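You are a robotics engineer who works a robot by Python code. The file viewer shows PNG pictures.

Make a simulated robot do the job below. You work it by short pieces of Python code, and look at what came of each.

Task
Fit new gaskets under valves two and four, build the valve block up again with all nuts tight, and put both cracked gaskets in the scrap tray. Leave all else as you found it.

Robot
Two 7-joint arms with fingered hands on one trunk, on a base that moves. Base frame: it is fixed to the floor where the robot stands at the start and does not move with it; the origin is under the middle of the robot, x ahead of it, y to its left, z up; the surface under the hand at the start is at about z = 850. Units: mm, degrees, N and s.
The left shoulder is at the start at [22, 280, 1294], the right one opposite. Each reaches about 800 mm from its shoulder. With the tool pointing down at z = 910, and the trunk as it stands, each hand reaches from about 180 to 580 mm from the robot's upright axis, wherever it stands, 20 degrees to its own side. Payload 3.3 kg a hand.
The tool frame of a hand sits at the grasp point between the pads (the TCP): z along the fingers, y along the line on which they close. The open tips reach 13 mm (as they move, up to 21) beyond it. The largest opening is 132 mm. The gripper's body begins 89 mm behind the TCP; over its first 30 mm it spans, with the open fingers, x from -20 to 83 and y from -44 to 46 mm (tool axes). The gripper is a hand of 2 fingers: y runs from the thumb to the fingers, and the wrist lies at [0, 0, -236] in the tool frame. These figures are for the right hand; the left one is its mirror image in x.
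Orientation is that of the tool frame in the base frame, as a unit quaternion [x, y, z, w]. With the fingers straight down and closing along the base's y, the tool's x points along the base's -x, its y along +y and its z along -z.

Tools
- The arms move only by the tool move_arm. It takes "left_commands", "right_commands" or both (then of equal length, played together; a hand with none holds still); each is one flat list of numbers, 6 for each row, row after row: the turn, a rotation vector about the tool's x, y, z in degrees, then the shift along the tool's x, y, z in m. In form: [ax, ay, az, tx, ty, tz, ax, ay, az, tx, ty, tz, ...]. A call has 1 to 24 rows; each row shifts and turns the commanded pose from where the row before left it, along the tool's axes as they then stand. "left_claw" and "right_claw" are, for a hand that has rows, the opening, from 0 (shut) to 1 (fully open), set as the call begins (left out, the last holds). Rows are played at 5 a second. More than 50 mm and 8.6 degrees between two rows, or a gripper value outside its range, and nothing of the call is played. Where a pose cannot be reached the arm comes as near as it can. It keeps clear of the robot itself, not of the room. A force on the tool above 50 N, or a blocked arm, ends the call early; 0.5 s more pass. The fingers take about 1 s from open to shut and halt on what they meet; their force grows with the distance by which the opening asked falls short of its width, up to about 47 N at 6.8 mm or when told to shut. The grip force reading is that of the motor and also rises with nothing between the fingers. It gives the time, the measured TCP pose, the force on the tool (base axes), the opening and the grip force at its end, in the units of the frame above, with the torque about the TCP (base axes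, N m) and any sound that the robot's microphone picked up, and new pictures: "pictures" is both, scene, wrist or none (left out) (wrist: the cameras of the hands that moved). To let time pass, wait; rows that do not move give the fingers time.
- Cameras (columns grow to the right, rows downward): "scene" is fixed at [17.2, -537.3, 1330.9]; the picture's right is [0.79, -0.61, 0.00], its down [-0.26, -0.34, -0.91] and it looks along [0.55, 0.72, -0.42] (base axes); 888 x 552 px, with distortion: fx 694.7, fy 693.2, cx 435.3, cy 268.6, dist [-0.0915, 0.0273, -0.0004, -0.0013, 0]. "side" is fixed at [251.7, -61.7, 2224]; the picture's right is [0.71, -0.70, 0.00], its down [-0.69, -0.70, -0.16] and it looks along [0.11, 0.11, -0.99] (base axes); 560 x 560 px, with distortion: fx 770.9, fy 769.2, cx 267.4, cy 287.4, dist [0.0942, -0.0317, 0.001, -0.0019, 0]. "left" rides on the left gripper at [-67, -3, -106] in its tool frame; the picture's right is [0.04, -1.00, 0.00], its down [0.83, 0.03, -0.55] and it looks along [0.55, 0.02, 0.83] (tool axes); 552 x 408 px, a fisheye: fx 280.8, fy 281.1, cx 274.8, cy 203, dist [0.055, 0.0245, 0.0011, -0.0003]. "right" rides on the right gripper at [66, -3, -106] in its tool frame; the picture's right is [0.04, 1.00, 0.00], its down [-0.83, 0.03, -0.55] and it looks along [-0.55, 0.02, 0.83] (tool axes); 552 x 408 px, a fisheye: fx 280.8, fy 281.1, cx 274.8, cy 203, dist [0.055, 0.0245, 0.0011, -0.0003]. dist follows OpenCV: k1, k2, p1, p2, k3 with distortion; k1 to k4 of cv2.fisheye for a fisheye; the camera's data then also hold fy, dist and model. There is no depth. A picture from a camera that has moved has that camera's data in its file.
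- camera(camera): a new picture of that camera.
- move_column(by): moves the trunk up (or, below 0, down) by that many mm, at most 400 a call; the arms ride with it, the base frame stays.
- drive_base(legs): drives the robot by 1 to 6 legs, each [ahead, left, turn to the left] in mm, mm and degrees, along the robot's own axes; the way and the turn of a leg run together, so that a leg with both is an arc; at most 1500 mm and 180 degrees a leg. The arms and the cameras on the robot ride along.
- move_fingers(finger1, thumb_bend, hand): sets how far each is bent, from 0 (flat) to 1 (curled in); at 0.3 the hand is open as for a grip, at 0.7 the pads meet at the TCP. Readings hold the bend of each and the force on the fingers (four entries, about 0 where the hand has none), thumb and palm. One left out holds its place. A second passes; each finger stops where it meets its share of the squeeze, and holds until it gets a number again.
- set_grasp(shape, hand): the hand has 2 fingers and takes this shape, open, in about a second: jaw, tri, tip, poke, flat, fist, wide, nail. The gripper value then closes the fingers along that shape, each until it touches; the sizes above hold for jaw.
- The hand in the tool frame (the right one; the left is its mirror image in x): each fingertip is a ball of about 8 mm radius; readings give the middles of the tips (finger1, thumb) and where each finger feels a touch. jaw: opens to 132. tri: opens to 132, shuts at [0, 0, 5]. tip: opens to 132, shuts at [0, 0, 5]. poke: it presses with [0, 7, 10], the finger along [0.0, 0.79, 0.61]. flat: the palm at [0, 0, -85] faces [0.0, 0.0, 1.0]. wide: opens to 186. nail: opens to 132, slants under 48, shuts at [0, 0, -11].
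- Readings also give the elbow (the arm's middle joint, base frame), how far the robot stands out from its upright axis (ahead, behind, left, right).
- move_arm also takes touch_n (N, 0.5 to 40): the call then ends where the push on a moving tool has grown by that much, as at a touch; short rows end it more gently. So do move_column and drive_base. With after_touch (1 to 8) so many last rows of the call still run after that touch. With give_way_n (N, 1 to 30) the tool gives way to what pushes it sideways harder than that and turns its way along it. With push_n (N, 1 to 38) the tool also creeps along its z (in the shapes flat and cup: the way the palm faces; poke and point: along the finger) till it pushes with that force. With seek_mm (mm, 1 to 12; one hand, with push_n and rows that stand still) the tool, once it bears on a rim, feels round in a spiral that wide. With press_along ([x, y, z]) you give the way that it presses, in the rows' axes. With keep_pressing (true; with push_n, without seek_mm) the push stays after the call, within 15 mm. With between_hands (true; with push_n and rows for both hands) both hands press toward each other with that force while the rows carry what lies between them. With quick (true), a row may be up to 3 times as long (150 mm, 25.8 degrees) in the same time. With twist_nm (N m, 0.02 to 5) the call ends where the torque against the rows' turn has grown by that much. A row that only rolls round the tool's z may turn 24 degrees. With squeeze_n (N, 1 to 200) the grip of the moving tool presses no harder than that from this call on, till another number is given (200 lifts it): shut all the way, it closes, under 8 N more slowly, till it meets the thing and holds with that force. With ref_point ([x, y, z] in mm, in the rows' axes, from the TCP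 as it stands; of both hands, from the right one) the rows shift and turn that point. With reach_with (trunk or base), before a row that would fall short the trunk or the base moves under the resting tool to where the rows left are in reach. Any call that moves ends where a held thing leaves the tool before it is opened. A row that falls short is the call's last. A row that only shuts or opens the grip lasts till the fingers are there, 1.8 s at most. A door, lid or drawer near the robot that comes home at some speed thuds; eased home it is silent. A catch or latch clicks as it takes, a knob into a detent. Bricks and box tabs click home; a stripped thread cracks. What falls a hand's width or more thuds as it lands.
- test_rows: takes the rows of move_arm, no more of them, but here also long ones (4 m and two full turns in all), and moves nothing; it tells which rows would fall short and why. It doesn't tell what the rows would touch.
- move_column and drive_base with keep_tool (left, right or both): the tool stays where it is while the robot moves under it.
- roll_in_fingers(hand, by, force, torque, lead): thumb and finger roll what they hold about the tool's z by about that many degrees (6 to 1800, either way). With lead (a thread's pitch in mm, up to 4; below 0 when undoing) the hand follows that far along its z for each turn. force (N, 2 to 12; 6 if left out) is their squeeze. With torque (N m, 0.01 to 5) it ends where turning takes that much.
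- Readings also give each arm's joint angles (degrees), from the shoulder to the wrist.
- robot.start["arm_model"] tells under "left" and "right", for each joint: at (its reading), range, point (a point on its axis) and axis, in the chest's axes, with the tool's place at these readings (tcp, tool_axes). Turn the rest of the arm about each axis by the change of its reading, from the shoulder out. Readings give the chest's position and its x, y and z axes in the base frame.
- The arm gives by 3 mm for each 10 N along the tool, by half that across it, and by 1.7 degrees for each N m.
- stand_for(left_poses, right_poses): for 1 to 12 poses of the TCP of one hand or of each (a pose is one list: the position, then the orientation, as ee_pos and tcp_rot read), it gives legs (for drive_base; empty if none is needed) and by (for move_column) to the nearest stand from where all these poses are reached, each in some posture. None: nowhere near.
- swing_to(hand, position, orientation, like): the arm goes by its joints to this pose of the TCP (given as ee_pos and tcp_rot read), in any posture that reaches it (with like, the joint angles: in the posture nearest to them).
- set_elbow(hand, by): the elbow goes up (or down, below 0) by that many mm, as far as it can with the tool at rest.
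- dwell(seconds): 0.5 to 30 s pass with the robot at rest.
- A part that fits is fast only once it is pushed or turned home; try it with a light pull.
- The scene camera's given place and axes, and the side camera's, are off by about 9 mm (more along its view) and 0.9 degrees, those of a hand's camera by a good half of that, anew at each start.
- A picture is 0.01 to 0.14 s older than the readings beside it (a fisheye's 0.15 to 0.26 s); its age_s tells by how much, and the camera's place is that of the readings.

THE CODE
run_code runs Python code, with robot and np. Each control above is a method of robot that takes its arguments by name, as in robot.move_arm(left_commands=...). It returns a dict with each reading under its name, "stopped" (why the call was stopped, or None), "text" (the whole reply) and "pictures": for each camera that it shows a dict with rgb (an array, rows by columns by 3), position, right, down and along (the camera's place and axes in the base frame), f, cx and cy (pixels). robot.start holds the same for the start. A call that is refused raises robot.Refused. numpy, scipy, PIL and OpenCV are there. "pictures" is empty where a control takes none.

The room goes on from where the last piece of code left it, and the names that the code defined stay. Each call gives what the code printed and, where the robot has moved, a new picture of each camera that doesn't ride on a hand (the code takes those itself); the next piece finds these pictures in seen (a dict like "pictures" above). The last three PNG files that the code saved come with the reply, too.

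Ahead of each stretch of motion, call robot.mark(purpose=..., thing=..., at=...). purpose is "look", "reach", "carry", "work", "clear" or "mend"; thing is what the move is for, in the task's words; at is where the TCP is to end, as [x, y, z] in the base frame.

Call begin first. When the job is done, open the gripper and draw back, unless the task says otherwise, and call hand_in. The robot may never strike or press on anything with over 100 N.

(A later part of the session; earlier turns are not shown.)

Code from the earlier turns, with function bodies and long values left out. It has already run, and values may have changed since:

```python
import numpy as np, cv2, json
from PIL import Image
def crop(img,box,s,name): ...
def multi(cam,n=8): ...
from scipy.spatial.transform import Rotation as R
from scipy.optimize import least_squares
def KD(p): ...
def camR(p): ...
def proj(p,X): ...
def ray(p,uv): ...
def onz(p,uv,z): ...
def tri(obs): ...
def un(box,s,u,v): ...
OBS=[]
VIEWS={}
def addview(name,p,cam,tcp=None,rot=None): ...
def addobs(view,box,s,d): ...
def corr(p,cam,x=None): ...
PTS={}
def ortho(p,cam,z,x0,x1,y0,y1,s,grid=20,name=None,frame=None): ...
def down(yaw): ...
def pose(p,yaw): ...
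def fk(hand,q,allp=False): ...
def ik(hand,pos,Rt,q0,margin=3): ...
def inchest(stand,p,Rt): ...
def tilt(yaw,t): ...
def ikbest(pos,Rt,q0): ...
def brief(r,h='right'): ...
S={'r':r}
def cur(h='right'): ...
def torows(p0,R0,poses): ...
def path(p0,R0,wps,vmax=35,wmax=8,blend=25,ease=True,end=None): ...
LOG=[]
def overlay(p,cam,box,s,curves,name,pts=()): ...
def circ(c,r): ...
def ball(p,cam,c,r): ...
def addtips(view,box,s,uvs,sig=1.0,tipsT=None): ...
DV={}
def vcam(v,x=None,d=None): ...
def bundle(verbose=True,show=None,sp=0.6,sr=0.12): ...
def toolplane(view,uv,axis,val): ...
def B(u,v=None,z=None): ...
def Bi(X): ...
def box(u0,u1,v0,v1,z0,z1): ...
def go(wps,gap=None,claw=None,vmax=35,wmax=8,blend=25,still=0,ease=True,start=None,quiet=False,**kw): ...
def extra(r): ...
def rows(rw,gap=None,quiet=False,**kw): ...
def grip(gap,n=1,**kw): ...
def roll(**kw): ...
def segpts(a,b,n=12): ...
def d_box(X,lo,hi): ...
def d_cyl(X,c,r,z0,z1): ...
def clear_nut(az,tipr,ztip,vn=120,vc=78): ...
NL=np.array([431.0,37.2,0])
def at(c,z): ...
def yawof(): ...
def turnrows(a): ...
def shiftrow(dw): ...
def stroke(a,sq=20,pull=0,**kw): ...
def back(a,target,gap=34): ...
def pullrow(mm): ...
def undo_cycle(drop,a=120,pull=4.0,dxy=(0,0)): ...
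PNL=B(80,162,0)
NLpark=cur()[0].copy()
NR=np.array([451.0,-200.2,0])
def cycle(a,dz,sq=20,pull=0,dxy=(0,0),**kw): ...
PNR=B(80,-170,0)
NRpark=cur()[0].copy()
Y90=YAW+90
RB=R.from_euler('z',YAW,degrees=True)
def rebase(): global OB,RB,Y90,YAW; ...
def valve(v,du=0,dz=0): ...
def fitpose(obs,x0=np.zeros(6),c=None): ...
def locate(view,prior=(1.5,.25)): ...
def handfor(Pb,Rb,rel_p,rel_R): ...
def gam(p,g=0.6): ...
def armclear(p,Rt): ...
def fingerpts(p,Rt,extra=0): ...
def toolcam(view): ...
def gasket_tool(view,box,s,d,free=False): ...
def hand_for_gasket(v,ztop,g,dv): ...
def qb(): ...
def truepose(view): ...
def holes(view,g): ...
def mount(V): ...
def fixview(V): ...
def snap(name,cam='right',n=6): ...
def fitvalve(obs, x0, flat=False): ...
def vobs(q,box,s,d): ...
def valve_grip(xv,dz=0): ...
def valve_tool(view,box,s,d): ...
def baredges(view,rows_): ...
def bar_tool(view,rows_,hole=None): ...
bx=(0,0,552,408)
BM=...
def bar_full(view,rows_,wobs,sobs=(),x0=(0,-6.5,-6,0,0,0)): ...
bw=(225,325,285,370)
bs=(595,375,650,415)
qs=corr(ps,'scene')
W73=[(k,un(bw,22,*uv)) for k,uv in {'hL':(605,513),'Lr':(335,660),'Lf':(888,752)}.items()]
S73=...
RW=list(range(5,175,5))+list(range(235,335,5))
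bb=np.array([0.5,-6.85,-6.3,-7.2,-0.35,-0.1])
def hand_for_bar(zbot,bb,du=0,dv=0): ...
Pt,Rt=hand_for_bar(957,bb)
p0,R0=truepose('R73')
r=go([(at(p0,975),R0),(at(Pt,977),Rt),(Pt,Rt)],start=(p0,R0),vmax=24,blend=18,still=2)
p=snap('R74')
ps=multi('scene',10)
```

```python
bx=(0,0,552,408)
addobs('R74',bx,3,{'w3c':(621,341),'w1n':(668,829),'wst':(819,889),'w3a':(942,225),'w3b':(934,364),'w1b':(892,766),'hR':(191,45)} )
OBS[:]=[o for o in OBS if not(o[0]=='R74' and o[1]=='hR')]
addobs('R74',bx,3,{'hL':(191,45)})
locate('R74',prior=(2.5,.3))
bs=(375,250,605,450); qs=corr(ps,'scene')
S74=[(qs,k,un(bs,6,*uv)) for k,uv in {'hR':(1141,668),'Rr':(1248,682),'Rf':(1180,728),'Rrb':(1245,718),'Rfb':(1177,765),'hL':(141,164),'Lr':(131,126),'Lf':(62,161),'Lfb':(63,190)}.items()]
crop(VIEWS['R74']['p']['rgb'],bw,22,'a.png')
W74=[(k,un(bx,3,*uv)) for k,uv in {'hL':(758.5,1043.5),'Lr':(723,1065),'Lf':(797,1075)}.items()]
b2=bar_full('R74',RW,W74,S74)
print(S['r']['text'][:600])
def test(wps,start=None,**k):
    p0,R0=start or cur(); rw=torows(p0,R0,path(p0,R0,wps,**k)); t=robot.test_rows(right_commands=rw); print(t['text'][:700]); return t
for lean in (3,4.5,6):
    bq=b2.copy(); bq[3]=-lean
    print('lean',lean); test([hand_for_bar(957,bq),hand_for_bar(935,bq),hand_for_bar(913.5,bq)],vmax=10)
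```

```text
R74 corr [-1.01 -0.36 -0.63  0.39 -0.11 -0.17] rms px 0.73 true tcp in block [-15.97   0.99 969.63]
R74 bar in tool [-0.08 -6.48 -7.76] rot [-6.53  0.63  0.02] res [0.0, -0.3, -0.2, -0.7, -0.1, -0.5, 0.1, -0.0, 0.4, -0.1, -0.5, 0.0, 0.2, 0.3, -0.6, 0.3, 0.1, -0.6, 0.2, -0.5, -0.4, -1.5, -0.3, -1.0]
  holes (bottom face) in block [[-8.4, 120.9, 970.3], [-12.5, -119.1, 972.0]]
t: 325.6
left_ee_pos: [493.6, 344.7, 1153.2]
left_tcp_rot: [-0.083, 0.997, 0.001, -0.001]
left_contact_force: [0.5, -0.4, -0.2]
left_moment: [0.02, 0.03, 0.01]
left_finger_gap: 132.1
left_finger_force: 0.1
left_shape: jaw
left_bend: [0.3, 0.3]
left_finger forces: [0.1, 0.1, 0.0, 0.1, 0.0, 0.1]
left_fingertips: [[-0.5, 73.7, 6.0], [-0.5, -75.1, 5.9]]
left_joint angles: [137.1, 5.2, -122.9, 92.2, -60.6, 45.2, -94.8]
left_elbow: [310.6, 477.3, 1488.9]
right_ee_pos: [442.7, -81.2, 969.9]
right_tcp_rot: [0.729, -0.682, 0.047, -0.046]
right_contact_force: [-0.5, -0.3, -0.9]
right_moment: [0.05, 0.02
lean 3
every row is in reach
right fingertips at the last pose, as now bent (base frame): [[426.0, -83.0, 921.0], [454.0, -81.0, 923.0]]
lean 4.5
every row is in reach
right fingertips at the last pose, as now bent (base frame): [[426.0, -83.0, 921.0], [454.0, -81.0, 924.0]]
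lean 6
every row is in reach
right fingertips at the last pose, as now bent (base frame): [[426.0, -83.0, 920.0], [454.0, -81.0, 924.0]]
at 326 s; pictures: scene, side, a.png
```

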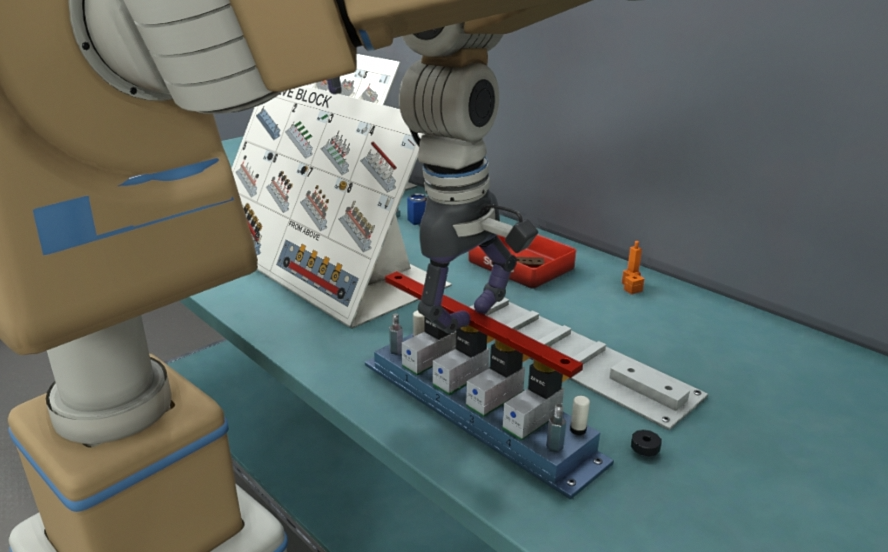

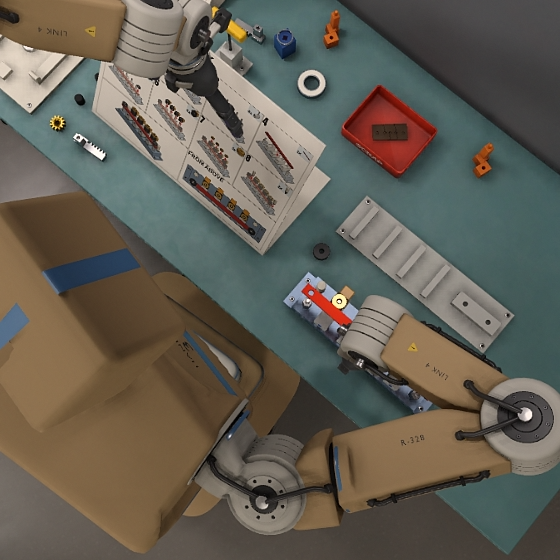

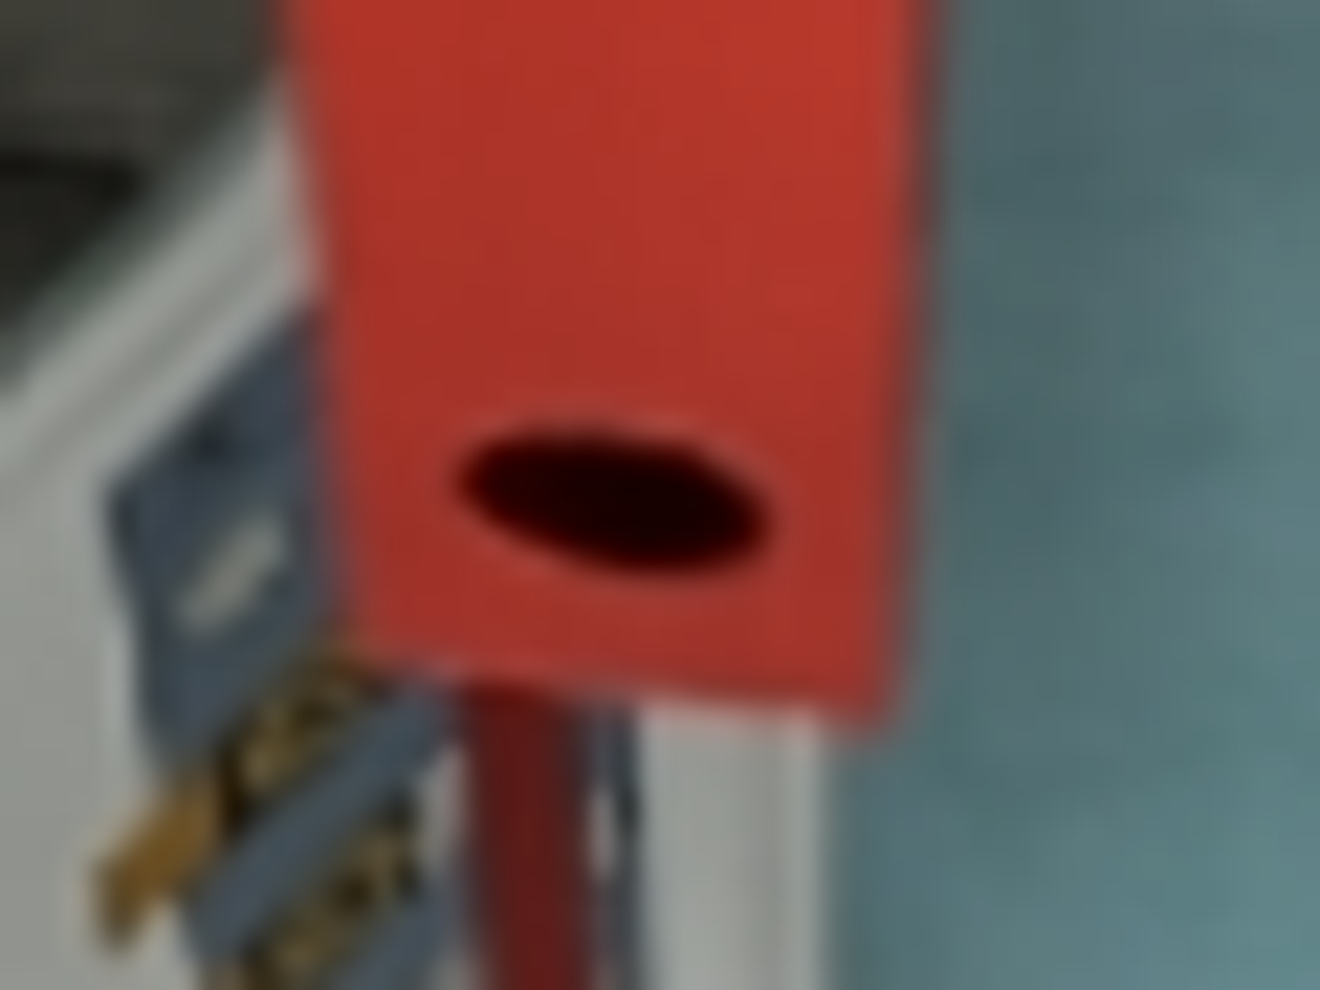

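```python
bq=b2.copy(); bq[3]=-5.0; bq[4]=0.3
r=go([hand_for_bar(961,bq),hand_for_bar(938,bq)],start=truepose('R74'),vmax=5,blend=4,still=2,touch_n=3)
print(Bi(cur()[0]),r['right_fingertips'],r['right_finger forces'])
p=snap('R75'); Image.fromarray(p['rgb']).resize((1656,1224),Image.LANCZOS).save('a.png')
ps=multi('scene',12); crop(ps['rgb'],(375,270,605,450),7,'b.png')
pd=multi('side',12); crop(pd['rgb'],(280,265,380,365),10,'c.png')
```

```text
t 327.7 stop None pos [435.5, -83.4, 936.4] rot [-3.61 -3.99 94.64] F [-0.2, -0.3, -1.1] M [0.0, -0.02, -0.01] gap 6.6 grip 14.9 q [104.2, 44.6, -124.4, 139.9, -66.7, -16.7, 4.6]
[-22.2  -1.2 936.4] [[-0.4, 7.6, -9.4], [-0.6, -19.9, -10.9]] [12.2, 0.1, 0.0, 0.0, 12.9, 0.0]
at 328 s; pictures: scene, side, a.png, b.png, c.png
```

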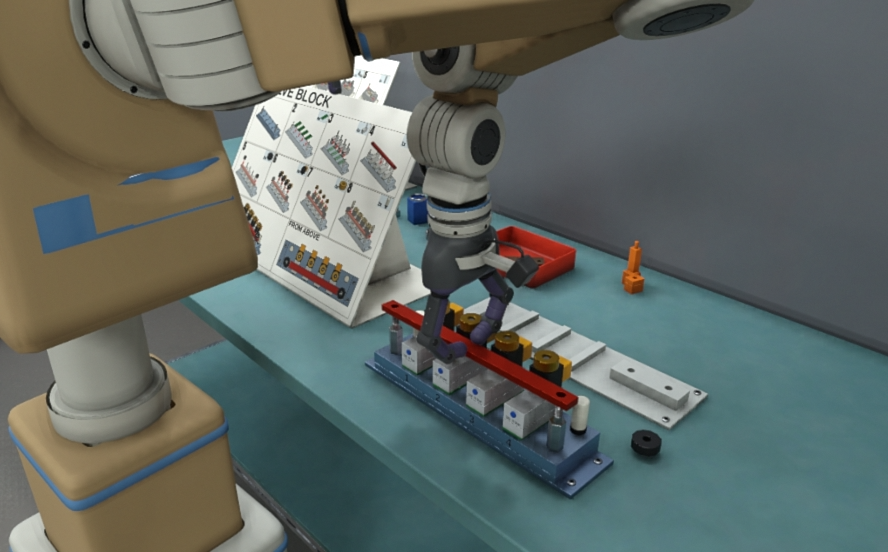

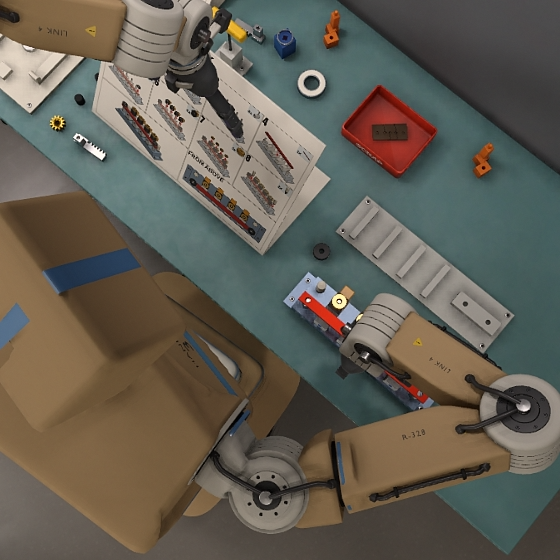

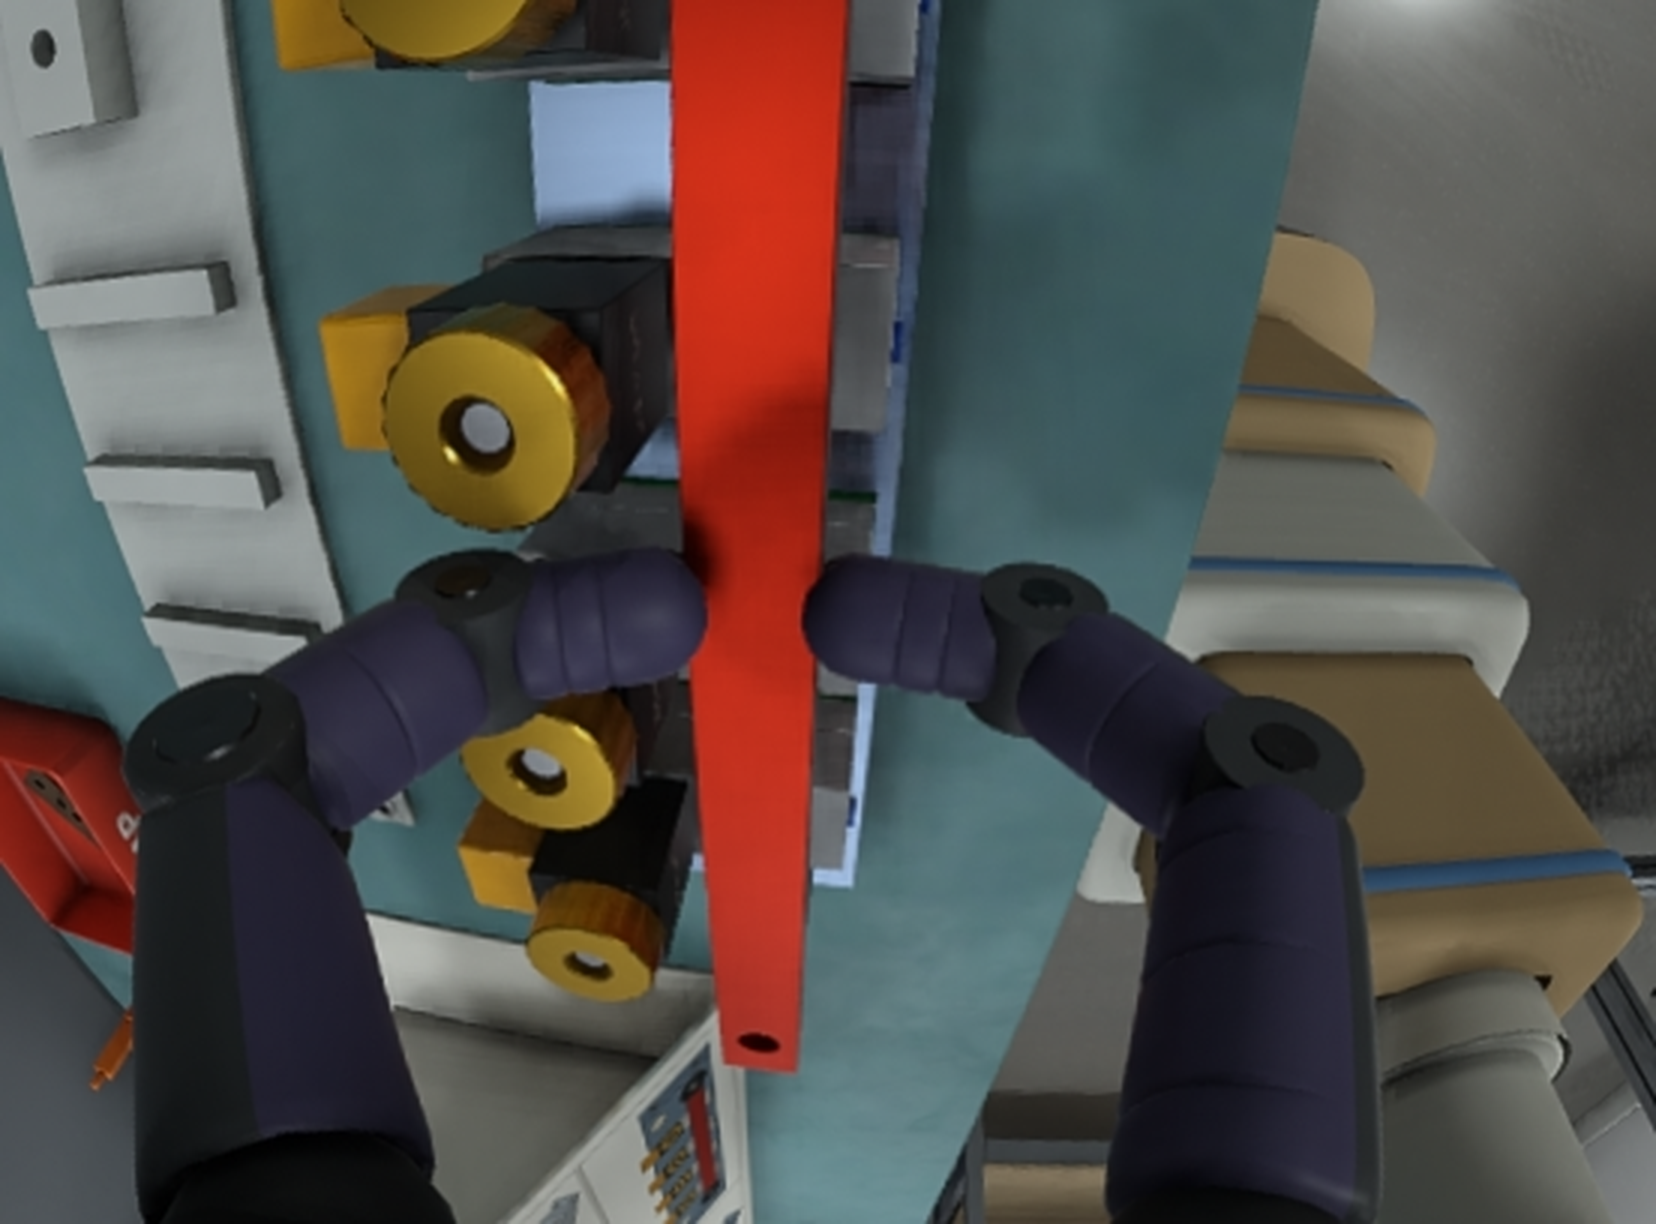

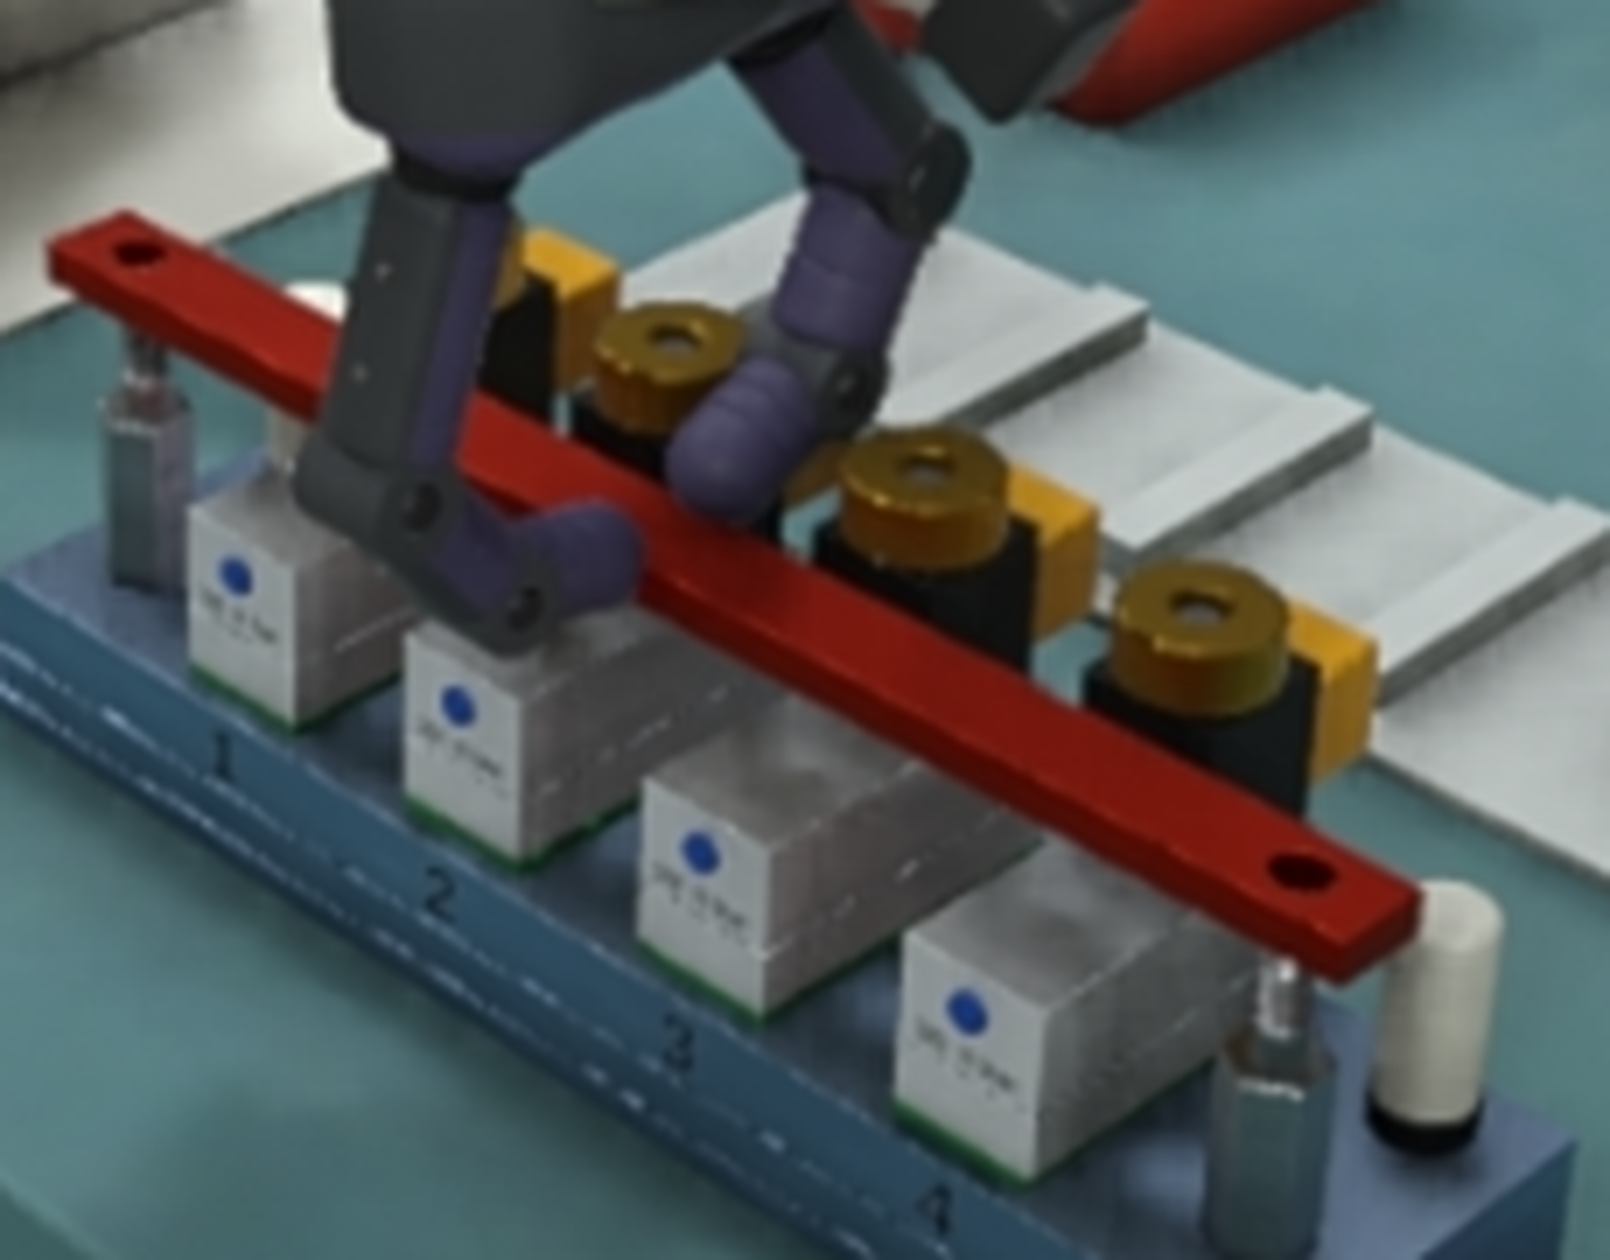

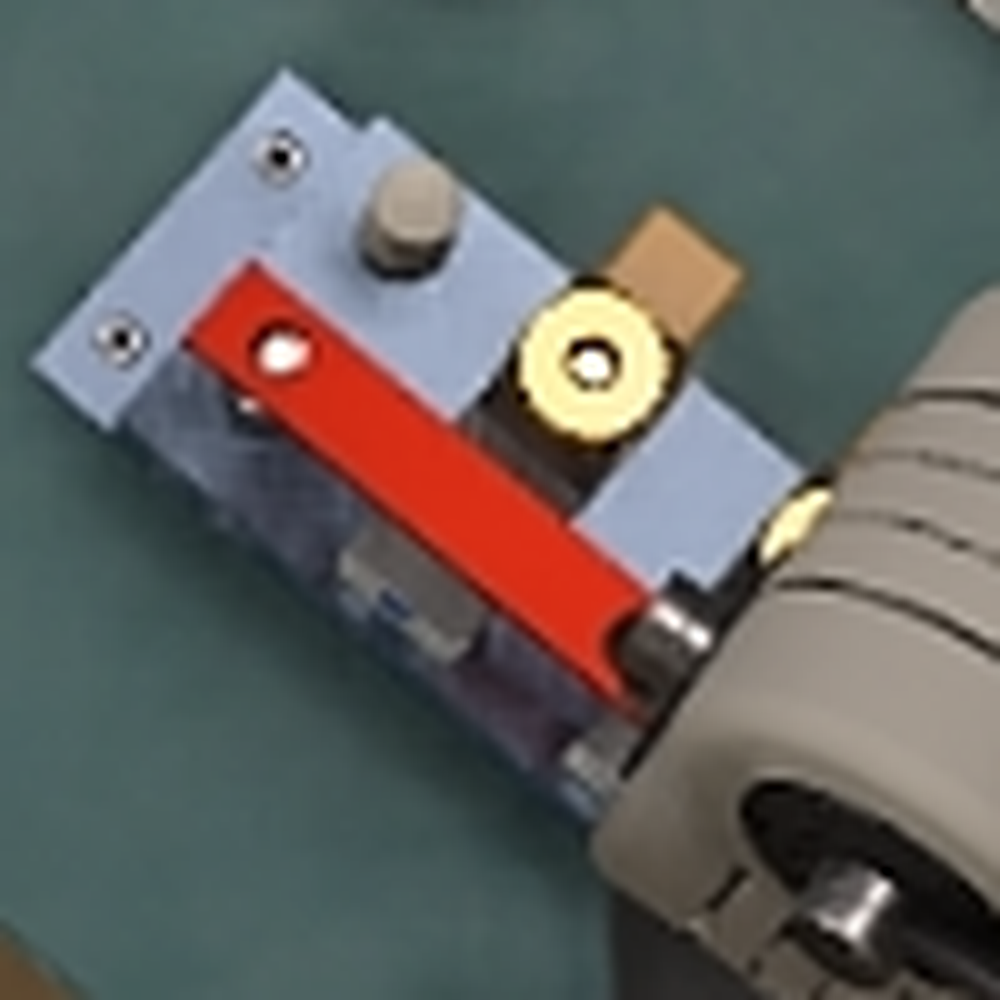

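```python
bx=(0,0,552,408)
addobs('R75',bx,3,{'w3c':(478,433),'c2':(537,770),'w1n':(589,965),'w3a':(896,268),'w3b':(884,431),'w1b':(843,870),'hL':(42,48)})
locate('R75',prior=(2.5,.3))
bs=(375,270,605,450); qs=corr(ps,'scene'); qd=corr(pd,'side')
S75=[(qs,k,un(bs,7,*uv)) for k,uv in {'hR':(1303,872),'Rr':(1422,890),'Rf':(1342,944),'Rrb':(1418,930),'Rfb':(1338,985),'hL':(141,253),'Lr':(128,208),'Lf':(48,248),'Lfb':(49,281)}.items()]
S75+=[(qd,k,un((280,265,380,365),10,*uv)) for k,uv in {'hL':(282,351),'Lr':(252,256),'Lf':(182,335)}.items()]
b3=bar_full('R75',RW,W74,S75)
print('studs',Bi(PTS['stL']).round(1),Bi(PTS['stR']).round(1),Bi(PTS['wst']).round(1))
cv=[(circ(at(PTS[k],z),3),(0,255,255)) for k in('stL','stR') for z in (931,943.5)]
overlay(ps,'scene',np.array(bs),7,cv,'a.png')
```

```text
R75 corr [ 0.45 -0.16 -0.32  0.28 -0.25  0.01] rms px 0.47 true tcp in block [-21.72  -0.33 935.5 ]
R75 bar in tool [ 0.05 -6.41 -7.4 ] rot [-6.    0.45  0.04] res [0.0, -0.3, -0.2, -0.6, -0.1, -0.6, -0.1, -0.0, 0.5, -0.1, 0.3, -0.1, 0.3, 0.3, 0.1, 0.3, -0.3, -0.4, -0.2, -0.4, -0.6, -1.4, -0.6, -0.8, -0.3, -0.5, -0.1, -0.2, -0.0, -0.2]
  holes (bottom face) in block [[-16.3, 119.6, 935.8], [-15.9, -120.4, 937.0]]
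studs [-15.6 119.7 931.1] [ -15.9 -120.1  931.1] [-15.7 120.1 931.1]
at 328 s; pictures: a.png
```

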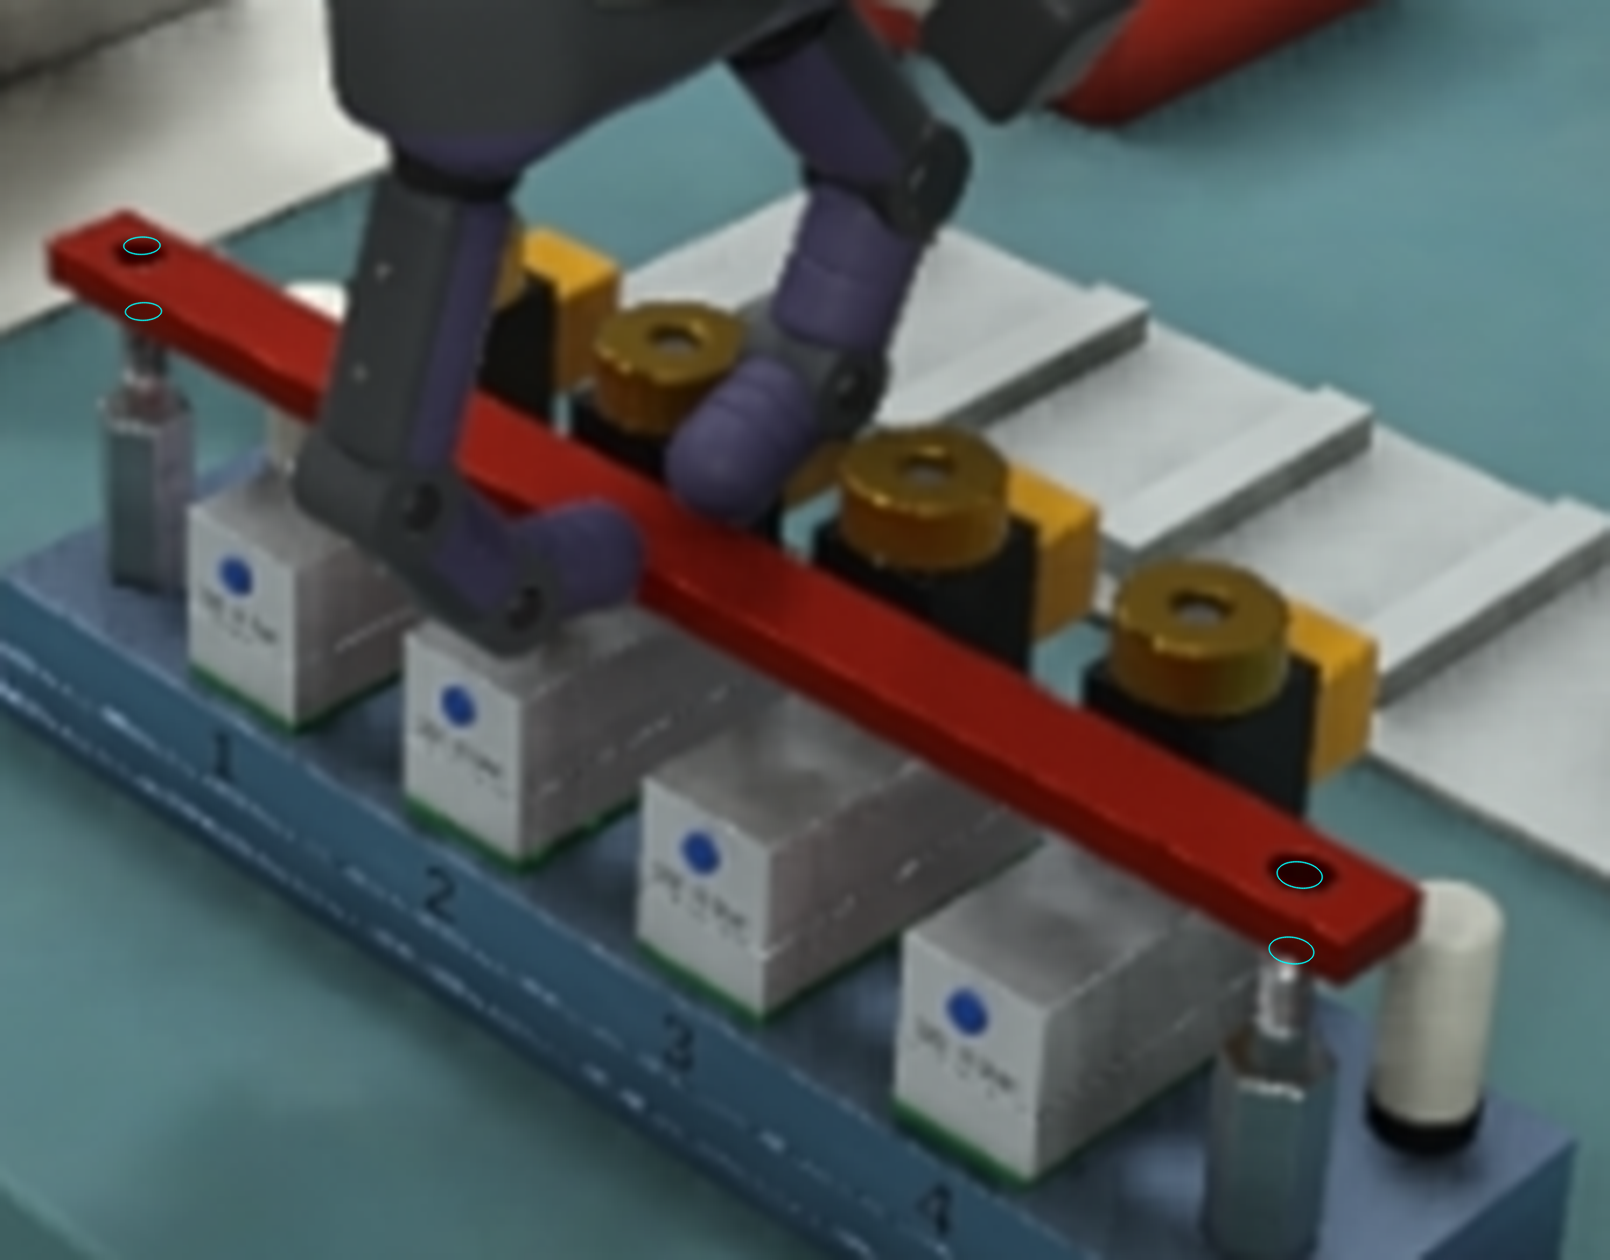

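```python
dw=RB.apply([.2,.3,0])
r=rows([shiftrow(dw+[0,0,-3])]+[shiftrow([0,0,-4])]*2,touch_n=3)
print(Bi(cur()[0]),r['right_fingertips'],r['right_finger forces'])
ps=multi('scene',8); crop(ps['rgb'],(375,270,605,450),7,'a.png')
p=snap('R76'); bar_full
DV['R76']=DV['R75']; b=bar_tool('R76',RW)
```

```text
t 328.7 stop None pos [435.1, -83.4, 924.5] rot [-3.48 -3.86 94.65] F [-0.8, 0.5, -1.7] M [-0.02, 0.03, -0.04] gap 6.6 grip 14.7 q [101.9, 44.4, -124.9, 138.5, -65.8, -18.8, 3.3]
[-22.59  -1.17 924.5 ] [[-0.4, 7.6, -9.4], [-0.6, -19.9, -10.9]] [12.1, 0.0, 0.0, 0.1, 13.1, 0.1]
R76 bar top centre in tool [ 0.   -6.46 -5.73] rot [ 0.02 -0.39 -0.05] rms 0.08
at 329 s; pictures: scene, side, a.png
```

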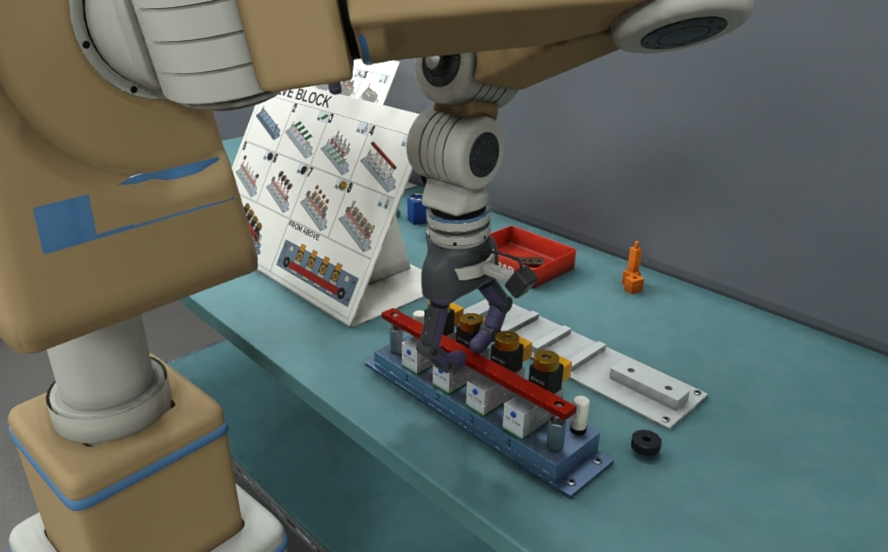

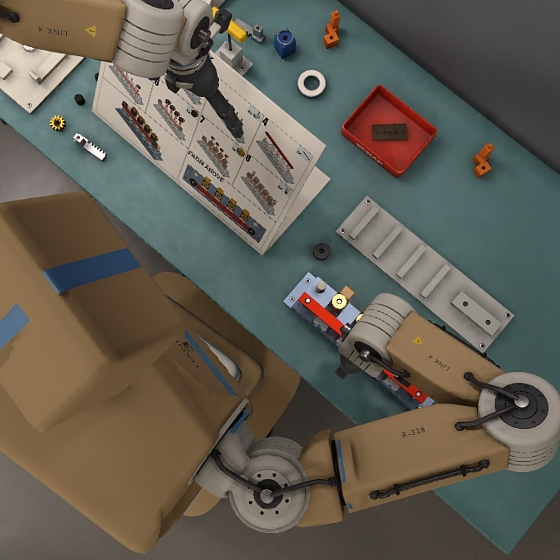

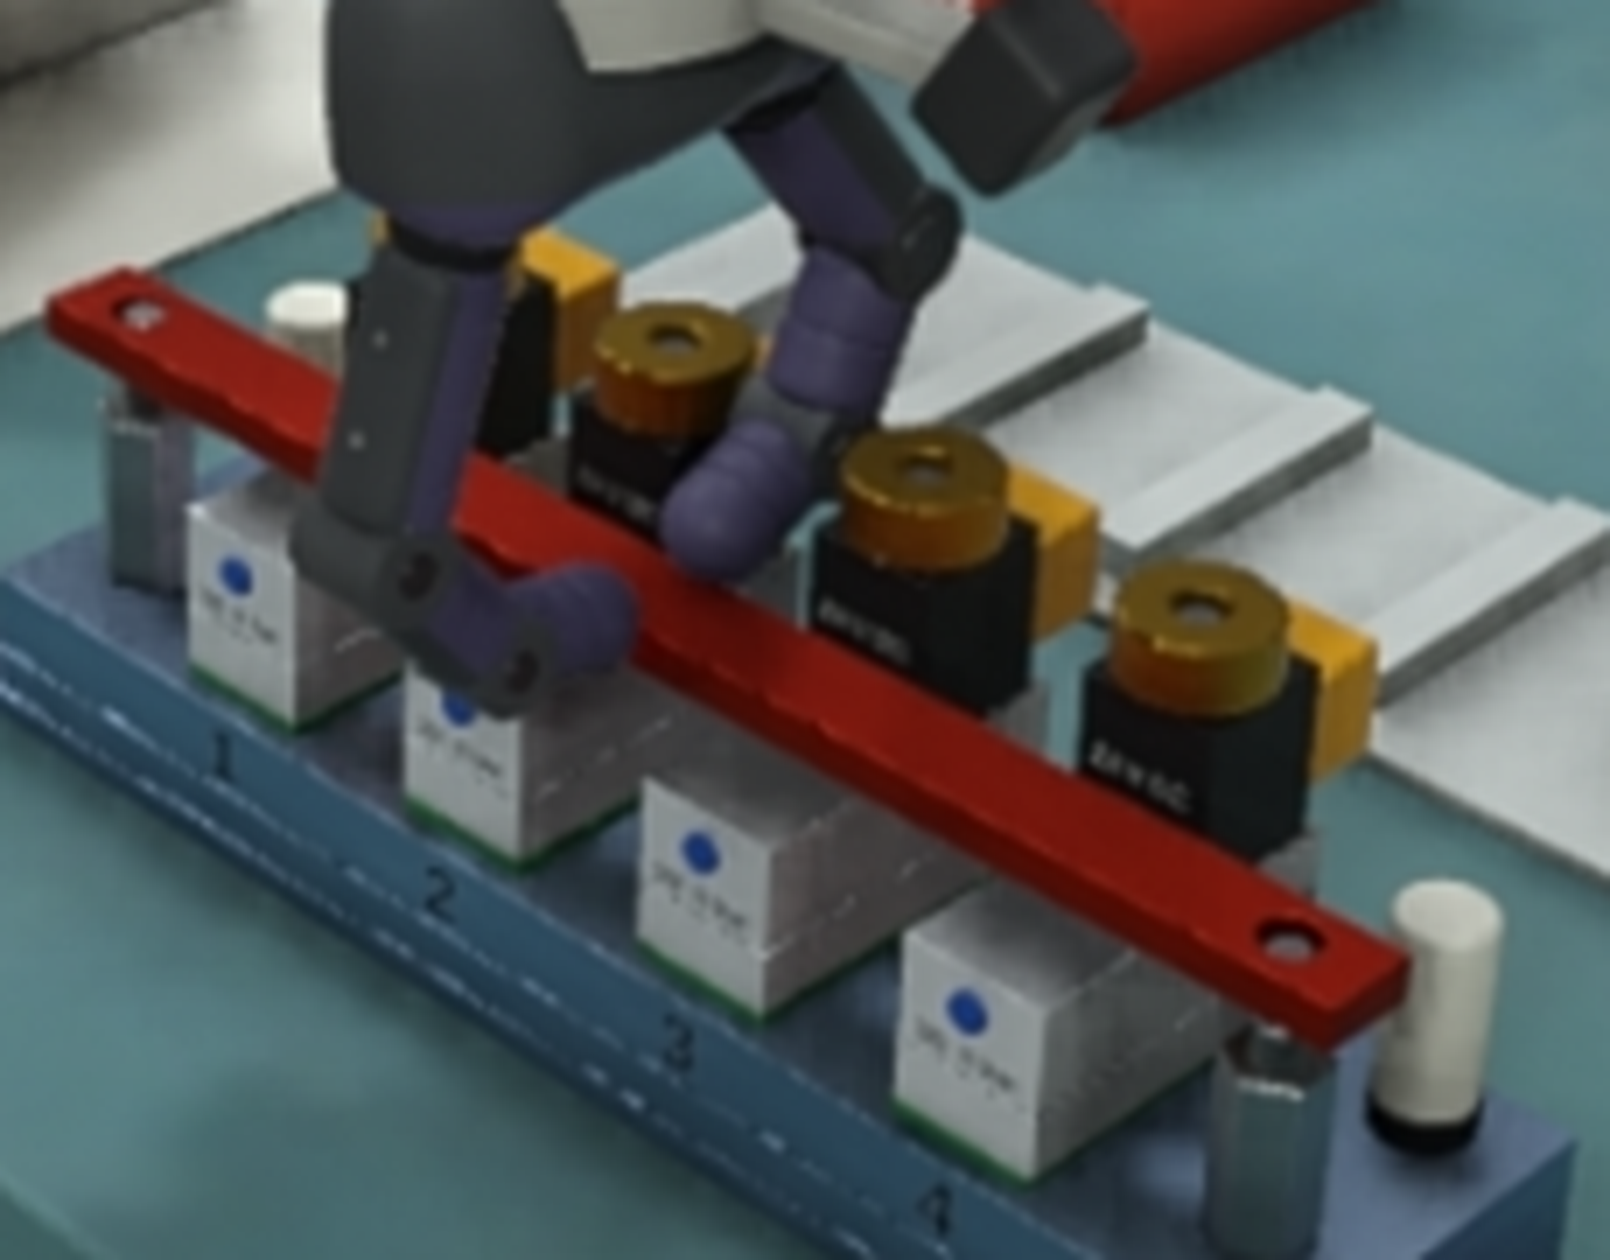

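```python
r=rows([shiftrow([0,0,-4])]*2+[shiftrow([0,0,-2.5])]*3,touch_n=4)
print(Bi(cur()[0]),r['right_fingertips'],r['right_finger forces'])
ps=multi('scene',8); 
overlay(ps,'scene',np.array((375,270,605,450)),7,box(-24.8,-6.8,-133.8,133.8,913.5,920.5),'a.png')
p=snap('R77'); Image.fromarray(p['rgb']).resize((1104,816),Image.LANCZOS).save('b.png')
print(NLpark,PNL,NRpark,PNR,NL,NR)
for r in LOG:
    if r['t']<162 and (r['t']<45 or 75<r['t']<105): print(r['t'],r['right_shape'],np.round(r['right_ee_pos'],1),np.round((R.from_quat(r['right_tcp_rot'])*down(0).inv()).as_rotvec(degrees=True),1),r['right_contact_force'],r['right_moment'][2],r['right_finger_gap'],r['right_finger_force'])
```

```text
t 330.3 stop stopped in row 5 (right hand): the force on the tool changed by as much as was asked; the commanded pose now lies on the row's line, as far along as the tool got pos [435.7, -82.0, 913.6] rot [-3.73 -3.99 94.64] F [0.7, 0.2, -0.9] M [0.01, 0.03, 0.01] gap 6.6 grip 14.3 q [99.5, 44.2, -125.2, 136.8, -64.9, -20.7, 1.8]
   > stopped in row 5 (right hand): the force on the tool changed by as much as was asked; the commanded pose now lies on the row's line, as far along as the tool got
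[-21.88   0.18 913.6 ] [[0.1, 8.9, -10.0], [-0.6, -19.9, -10.9]] [12.9, 0.0, 0.0, 0.0, 13.7, 0.0]
[523.6  88.3 865.1] [523.31  86.68   0.  ] [ 547.4 -243.7  864.6] [ 548.31 -244.38    0.  ] [431.   37.2   0. ] [ 451.  -200.2    0. ]
5.9 tip [427.4  35.9 975.9] [ -0.2   0.  -39.9] [-0.4, 0.0, -0.2] 0.02 44.1 0.0
7.1 tip [432.5  38.4 937. ] [  0.1   0.1 -40.3] [-0.2, 0.1, -0.1] -0.01 44.1 0.1
8.6 tip [431.1  37.2 936.8] [  0.1   0.1 -40.3] [-1.7, -1.9, -0.2] -0.01 25.2 46.9
9.2 tip [431.1  37.2 937. ] [  0.4   0.1 -38.4] [-1.3, -1.7, 0.4] -0.04 25.2 46.8
9.6 tip [431.1  37.2 936.9] [  0.1  -0.3 -36.6] [-2.2, -1.5, 0.1] -0.08 25.2 46.9
10.1 tip [431.1  37.2 936.8] [  0.2   0.  -33.4] [-2.9, -3.1, -0.6] -0.1 25.2 47.0
10.7 tip [431.1  37.1 936.8] [  0.1   0.2 -29.2] [-3.2, -3.9, 0.8] -0.09 25.2 47.5
16.5 tip [430.8  37.3 936.5] [0.2 0.1 6.1] [0.6, 0.4, -0.1] 0.01 32.9 0.1
19.1 tip [430.9  37.1 937. ] [-0.4  0.  69.7] [-0.6, 0.2, 0.4] -0.01 32.9 0.1
21.6 tip [432.7  38.1 937.4] [   0.5    0.  -170.2] [4.7, -1.8, -0.7] -0.03 24.3 19.4
24.9 tip [430.8  38.2 936.3] [-0.1  0.1 69.6] [-0.8, -0.2, -0.3] -0.01 33.4 0.2
27.4 tip [431.5  37.2 937.2] [   0.    -0.3 -169.8] [1.3, -2.8, -0.7] -0.05 24.3 20.5
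29.9 tip [431.4  38.9 938.8] [ 0.   0.1 69.6] [0.5, 0.3, -0.7] -0.05 33.1 0.1
32.4 tip [431.5  36.9 937.3] [   0.5   -0.2 -170. ] [3.2, -1.1, 0.2] -0.03 25.2 20.0
34.9 tip [431.7  38.5 939.7] [-0.1 -0.1 69.7] [-0.1, -0.1, 0.3] 0.01 35.6 0.1
37.4 tip [431.6  36.6 939.6] [   0.2   -0.3 -170. ] [-0.3, -3.1, -2.8] -0.04 25.7 20.2
40.6 tip [431.8  36.9 939.4] [ 0.  -0.1 70. ] [-1.0, 0.2, -1.0] 0.0 34.1 0.0
43.1 tip [431.8  37.8 940.2] [   0.3   -0.3 -170. ] [2.5, -0.8, 0.1] -0.06 24.1 20.0
43.8 tip [431.2  40.1 941.5] [   0.3   -0.3 -170.1] [4.7, 1.3, -5.1] 0.01 23.8 20.0
77.9 tip [430.8  36.8 941.6] [-0.2  0.  69.8] [-0.1, -0.6, -0.1] 0.0 34.5 0.0
80.5 tip [433.   38.1 942. ] [   0.5    0.  -169.9] [2.1, 0.3, -6.2] -0.04 26.1 20.1
83.7 tip [431.7  37.8 941.5] [-0.4  0.1 69.9] [0.1, -0.7, -0.5] 0.03 35.7 0.0
86.5 tip [430.8  37.  945.5] [   0.5    0.2 -170. ] [1.3, -0.4, -0.6] 0.01 26.4 20.0
88.5 tip [524.1  86.  881.4] [  -0.5   -0.4 -176.3] [-0.3, 0.8, 0.0] -0.01 26.4 19.3
90.0 tip [523.6  88.3 865.1] [   0.7    0.2 -175.8] [0.3, -0.1, 0.6] 0.01 26.7 19.5
91.0 tip [523.4  88.2 864.7] [   0.7    0.2 -175.8] [0.5, -0.6, -0.1] 0.0 41.5 0.0
96.2 tip [ 448.6 -202.5  980.4] [-0.2  0.5  2.3] [0.6, 0.4, 0.0] 0.02 41.5 0.1
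97.4 tip [ 448.7 -203.4  966.9] [-0.3  0.1 -1.3] [-1.0, -0.2, 0.6] 0.02 41.5 0.1
98.6 tip [ 450.8 -198.8  936. ] [ 0.   0.  -1.1] [-0.5, -0.2, -0.2] 0.0 35.9 0.0
101.3 tip [ 447.9 -202.4  935.3] [  0.6   0.4 119.7] [-0.6, -10.5, 0.1] -0.02 24.5 25.1
at 330 s; pictures: scene, side, a.png, b.png
```

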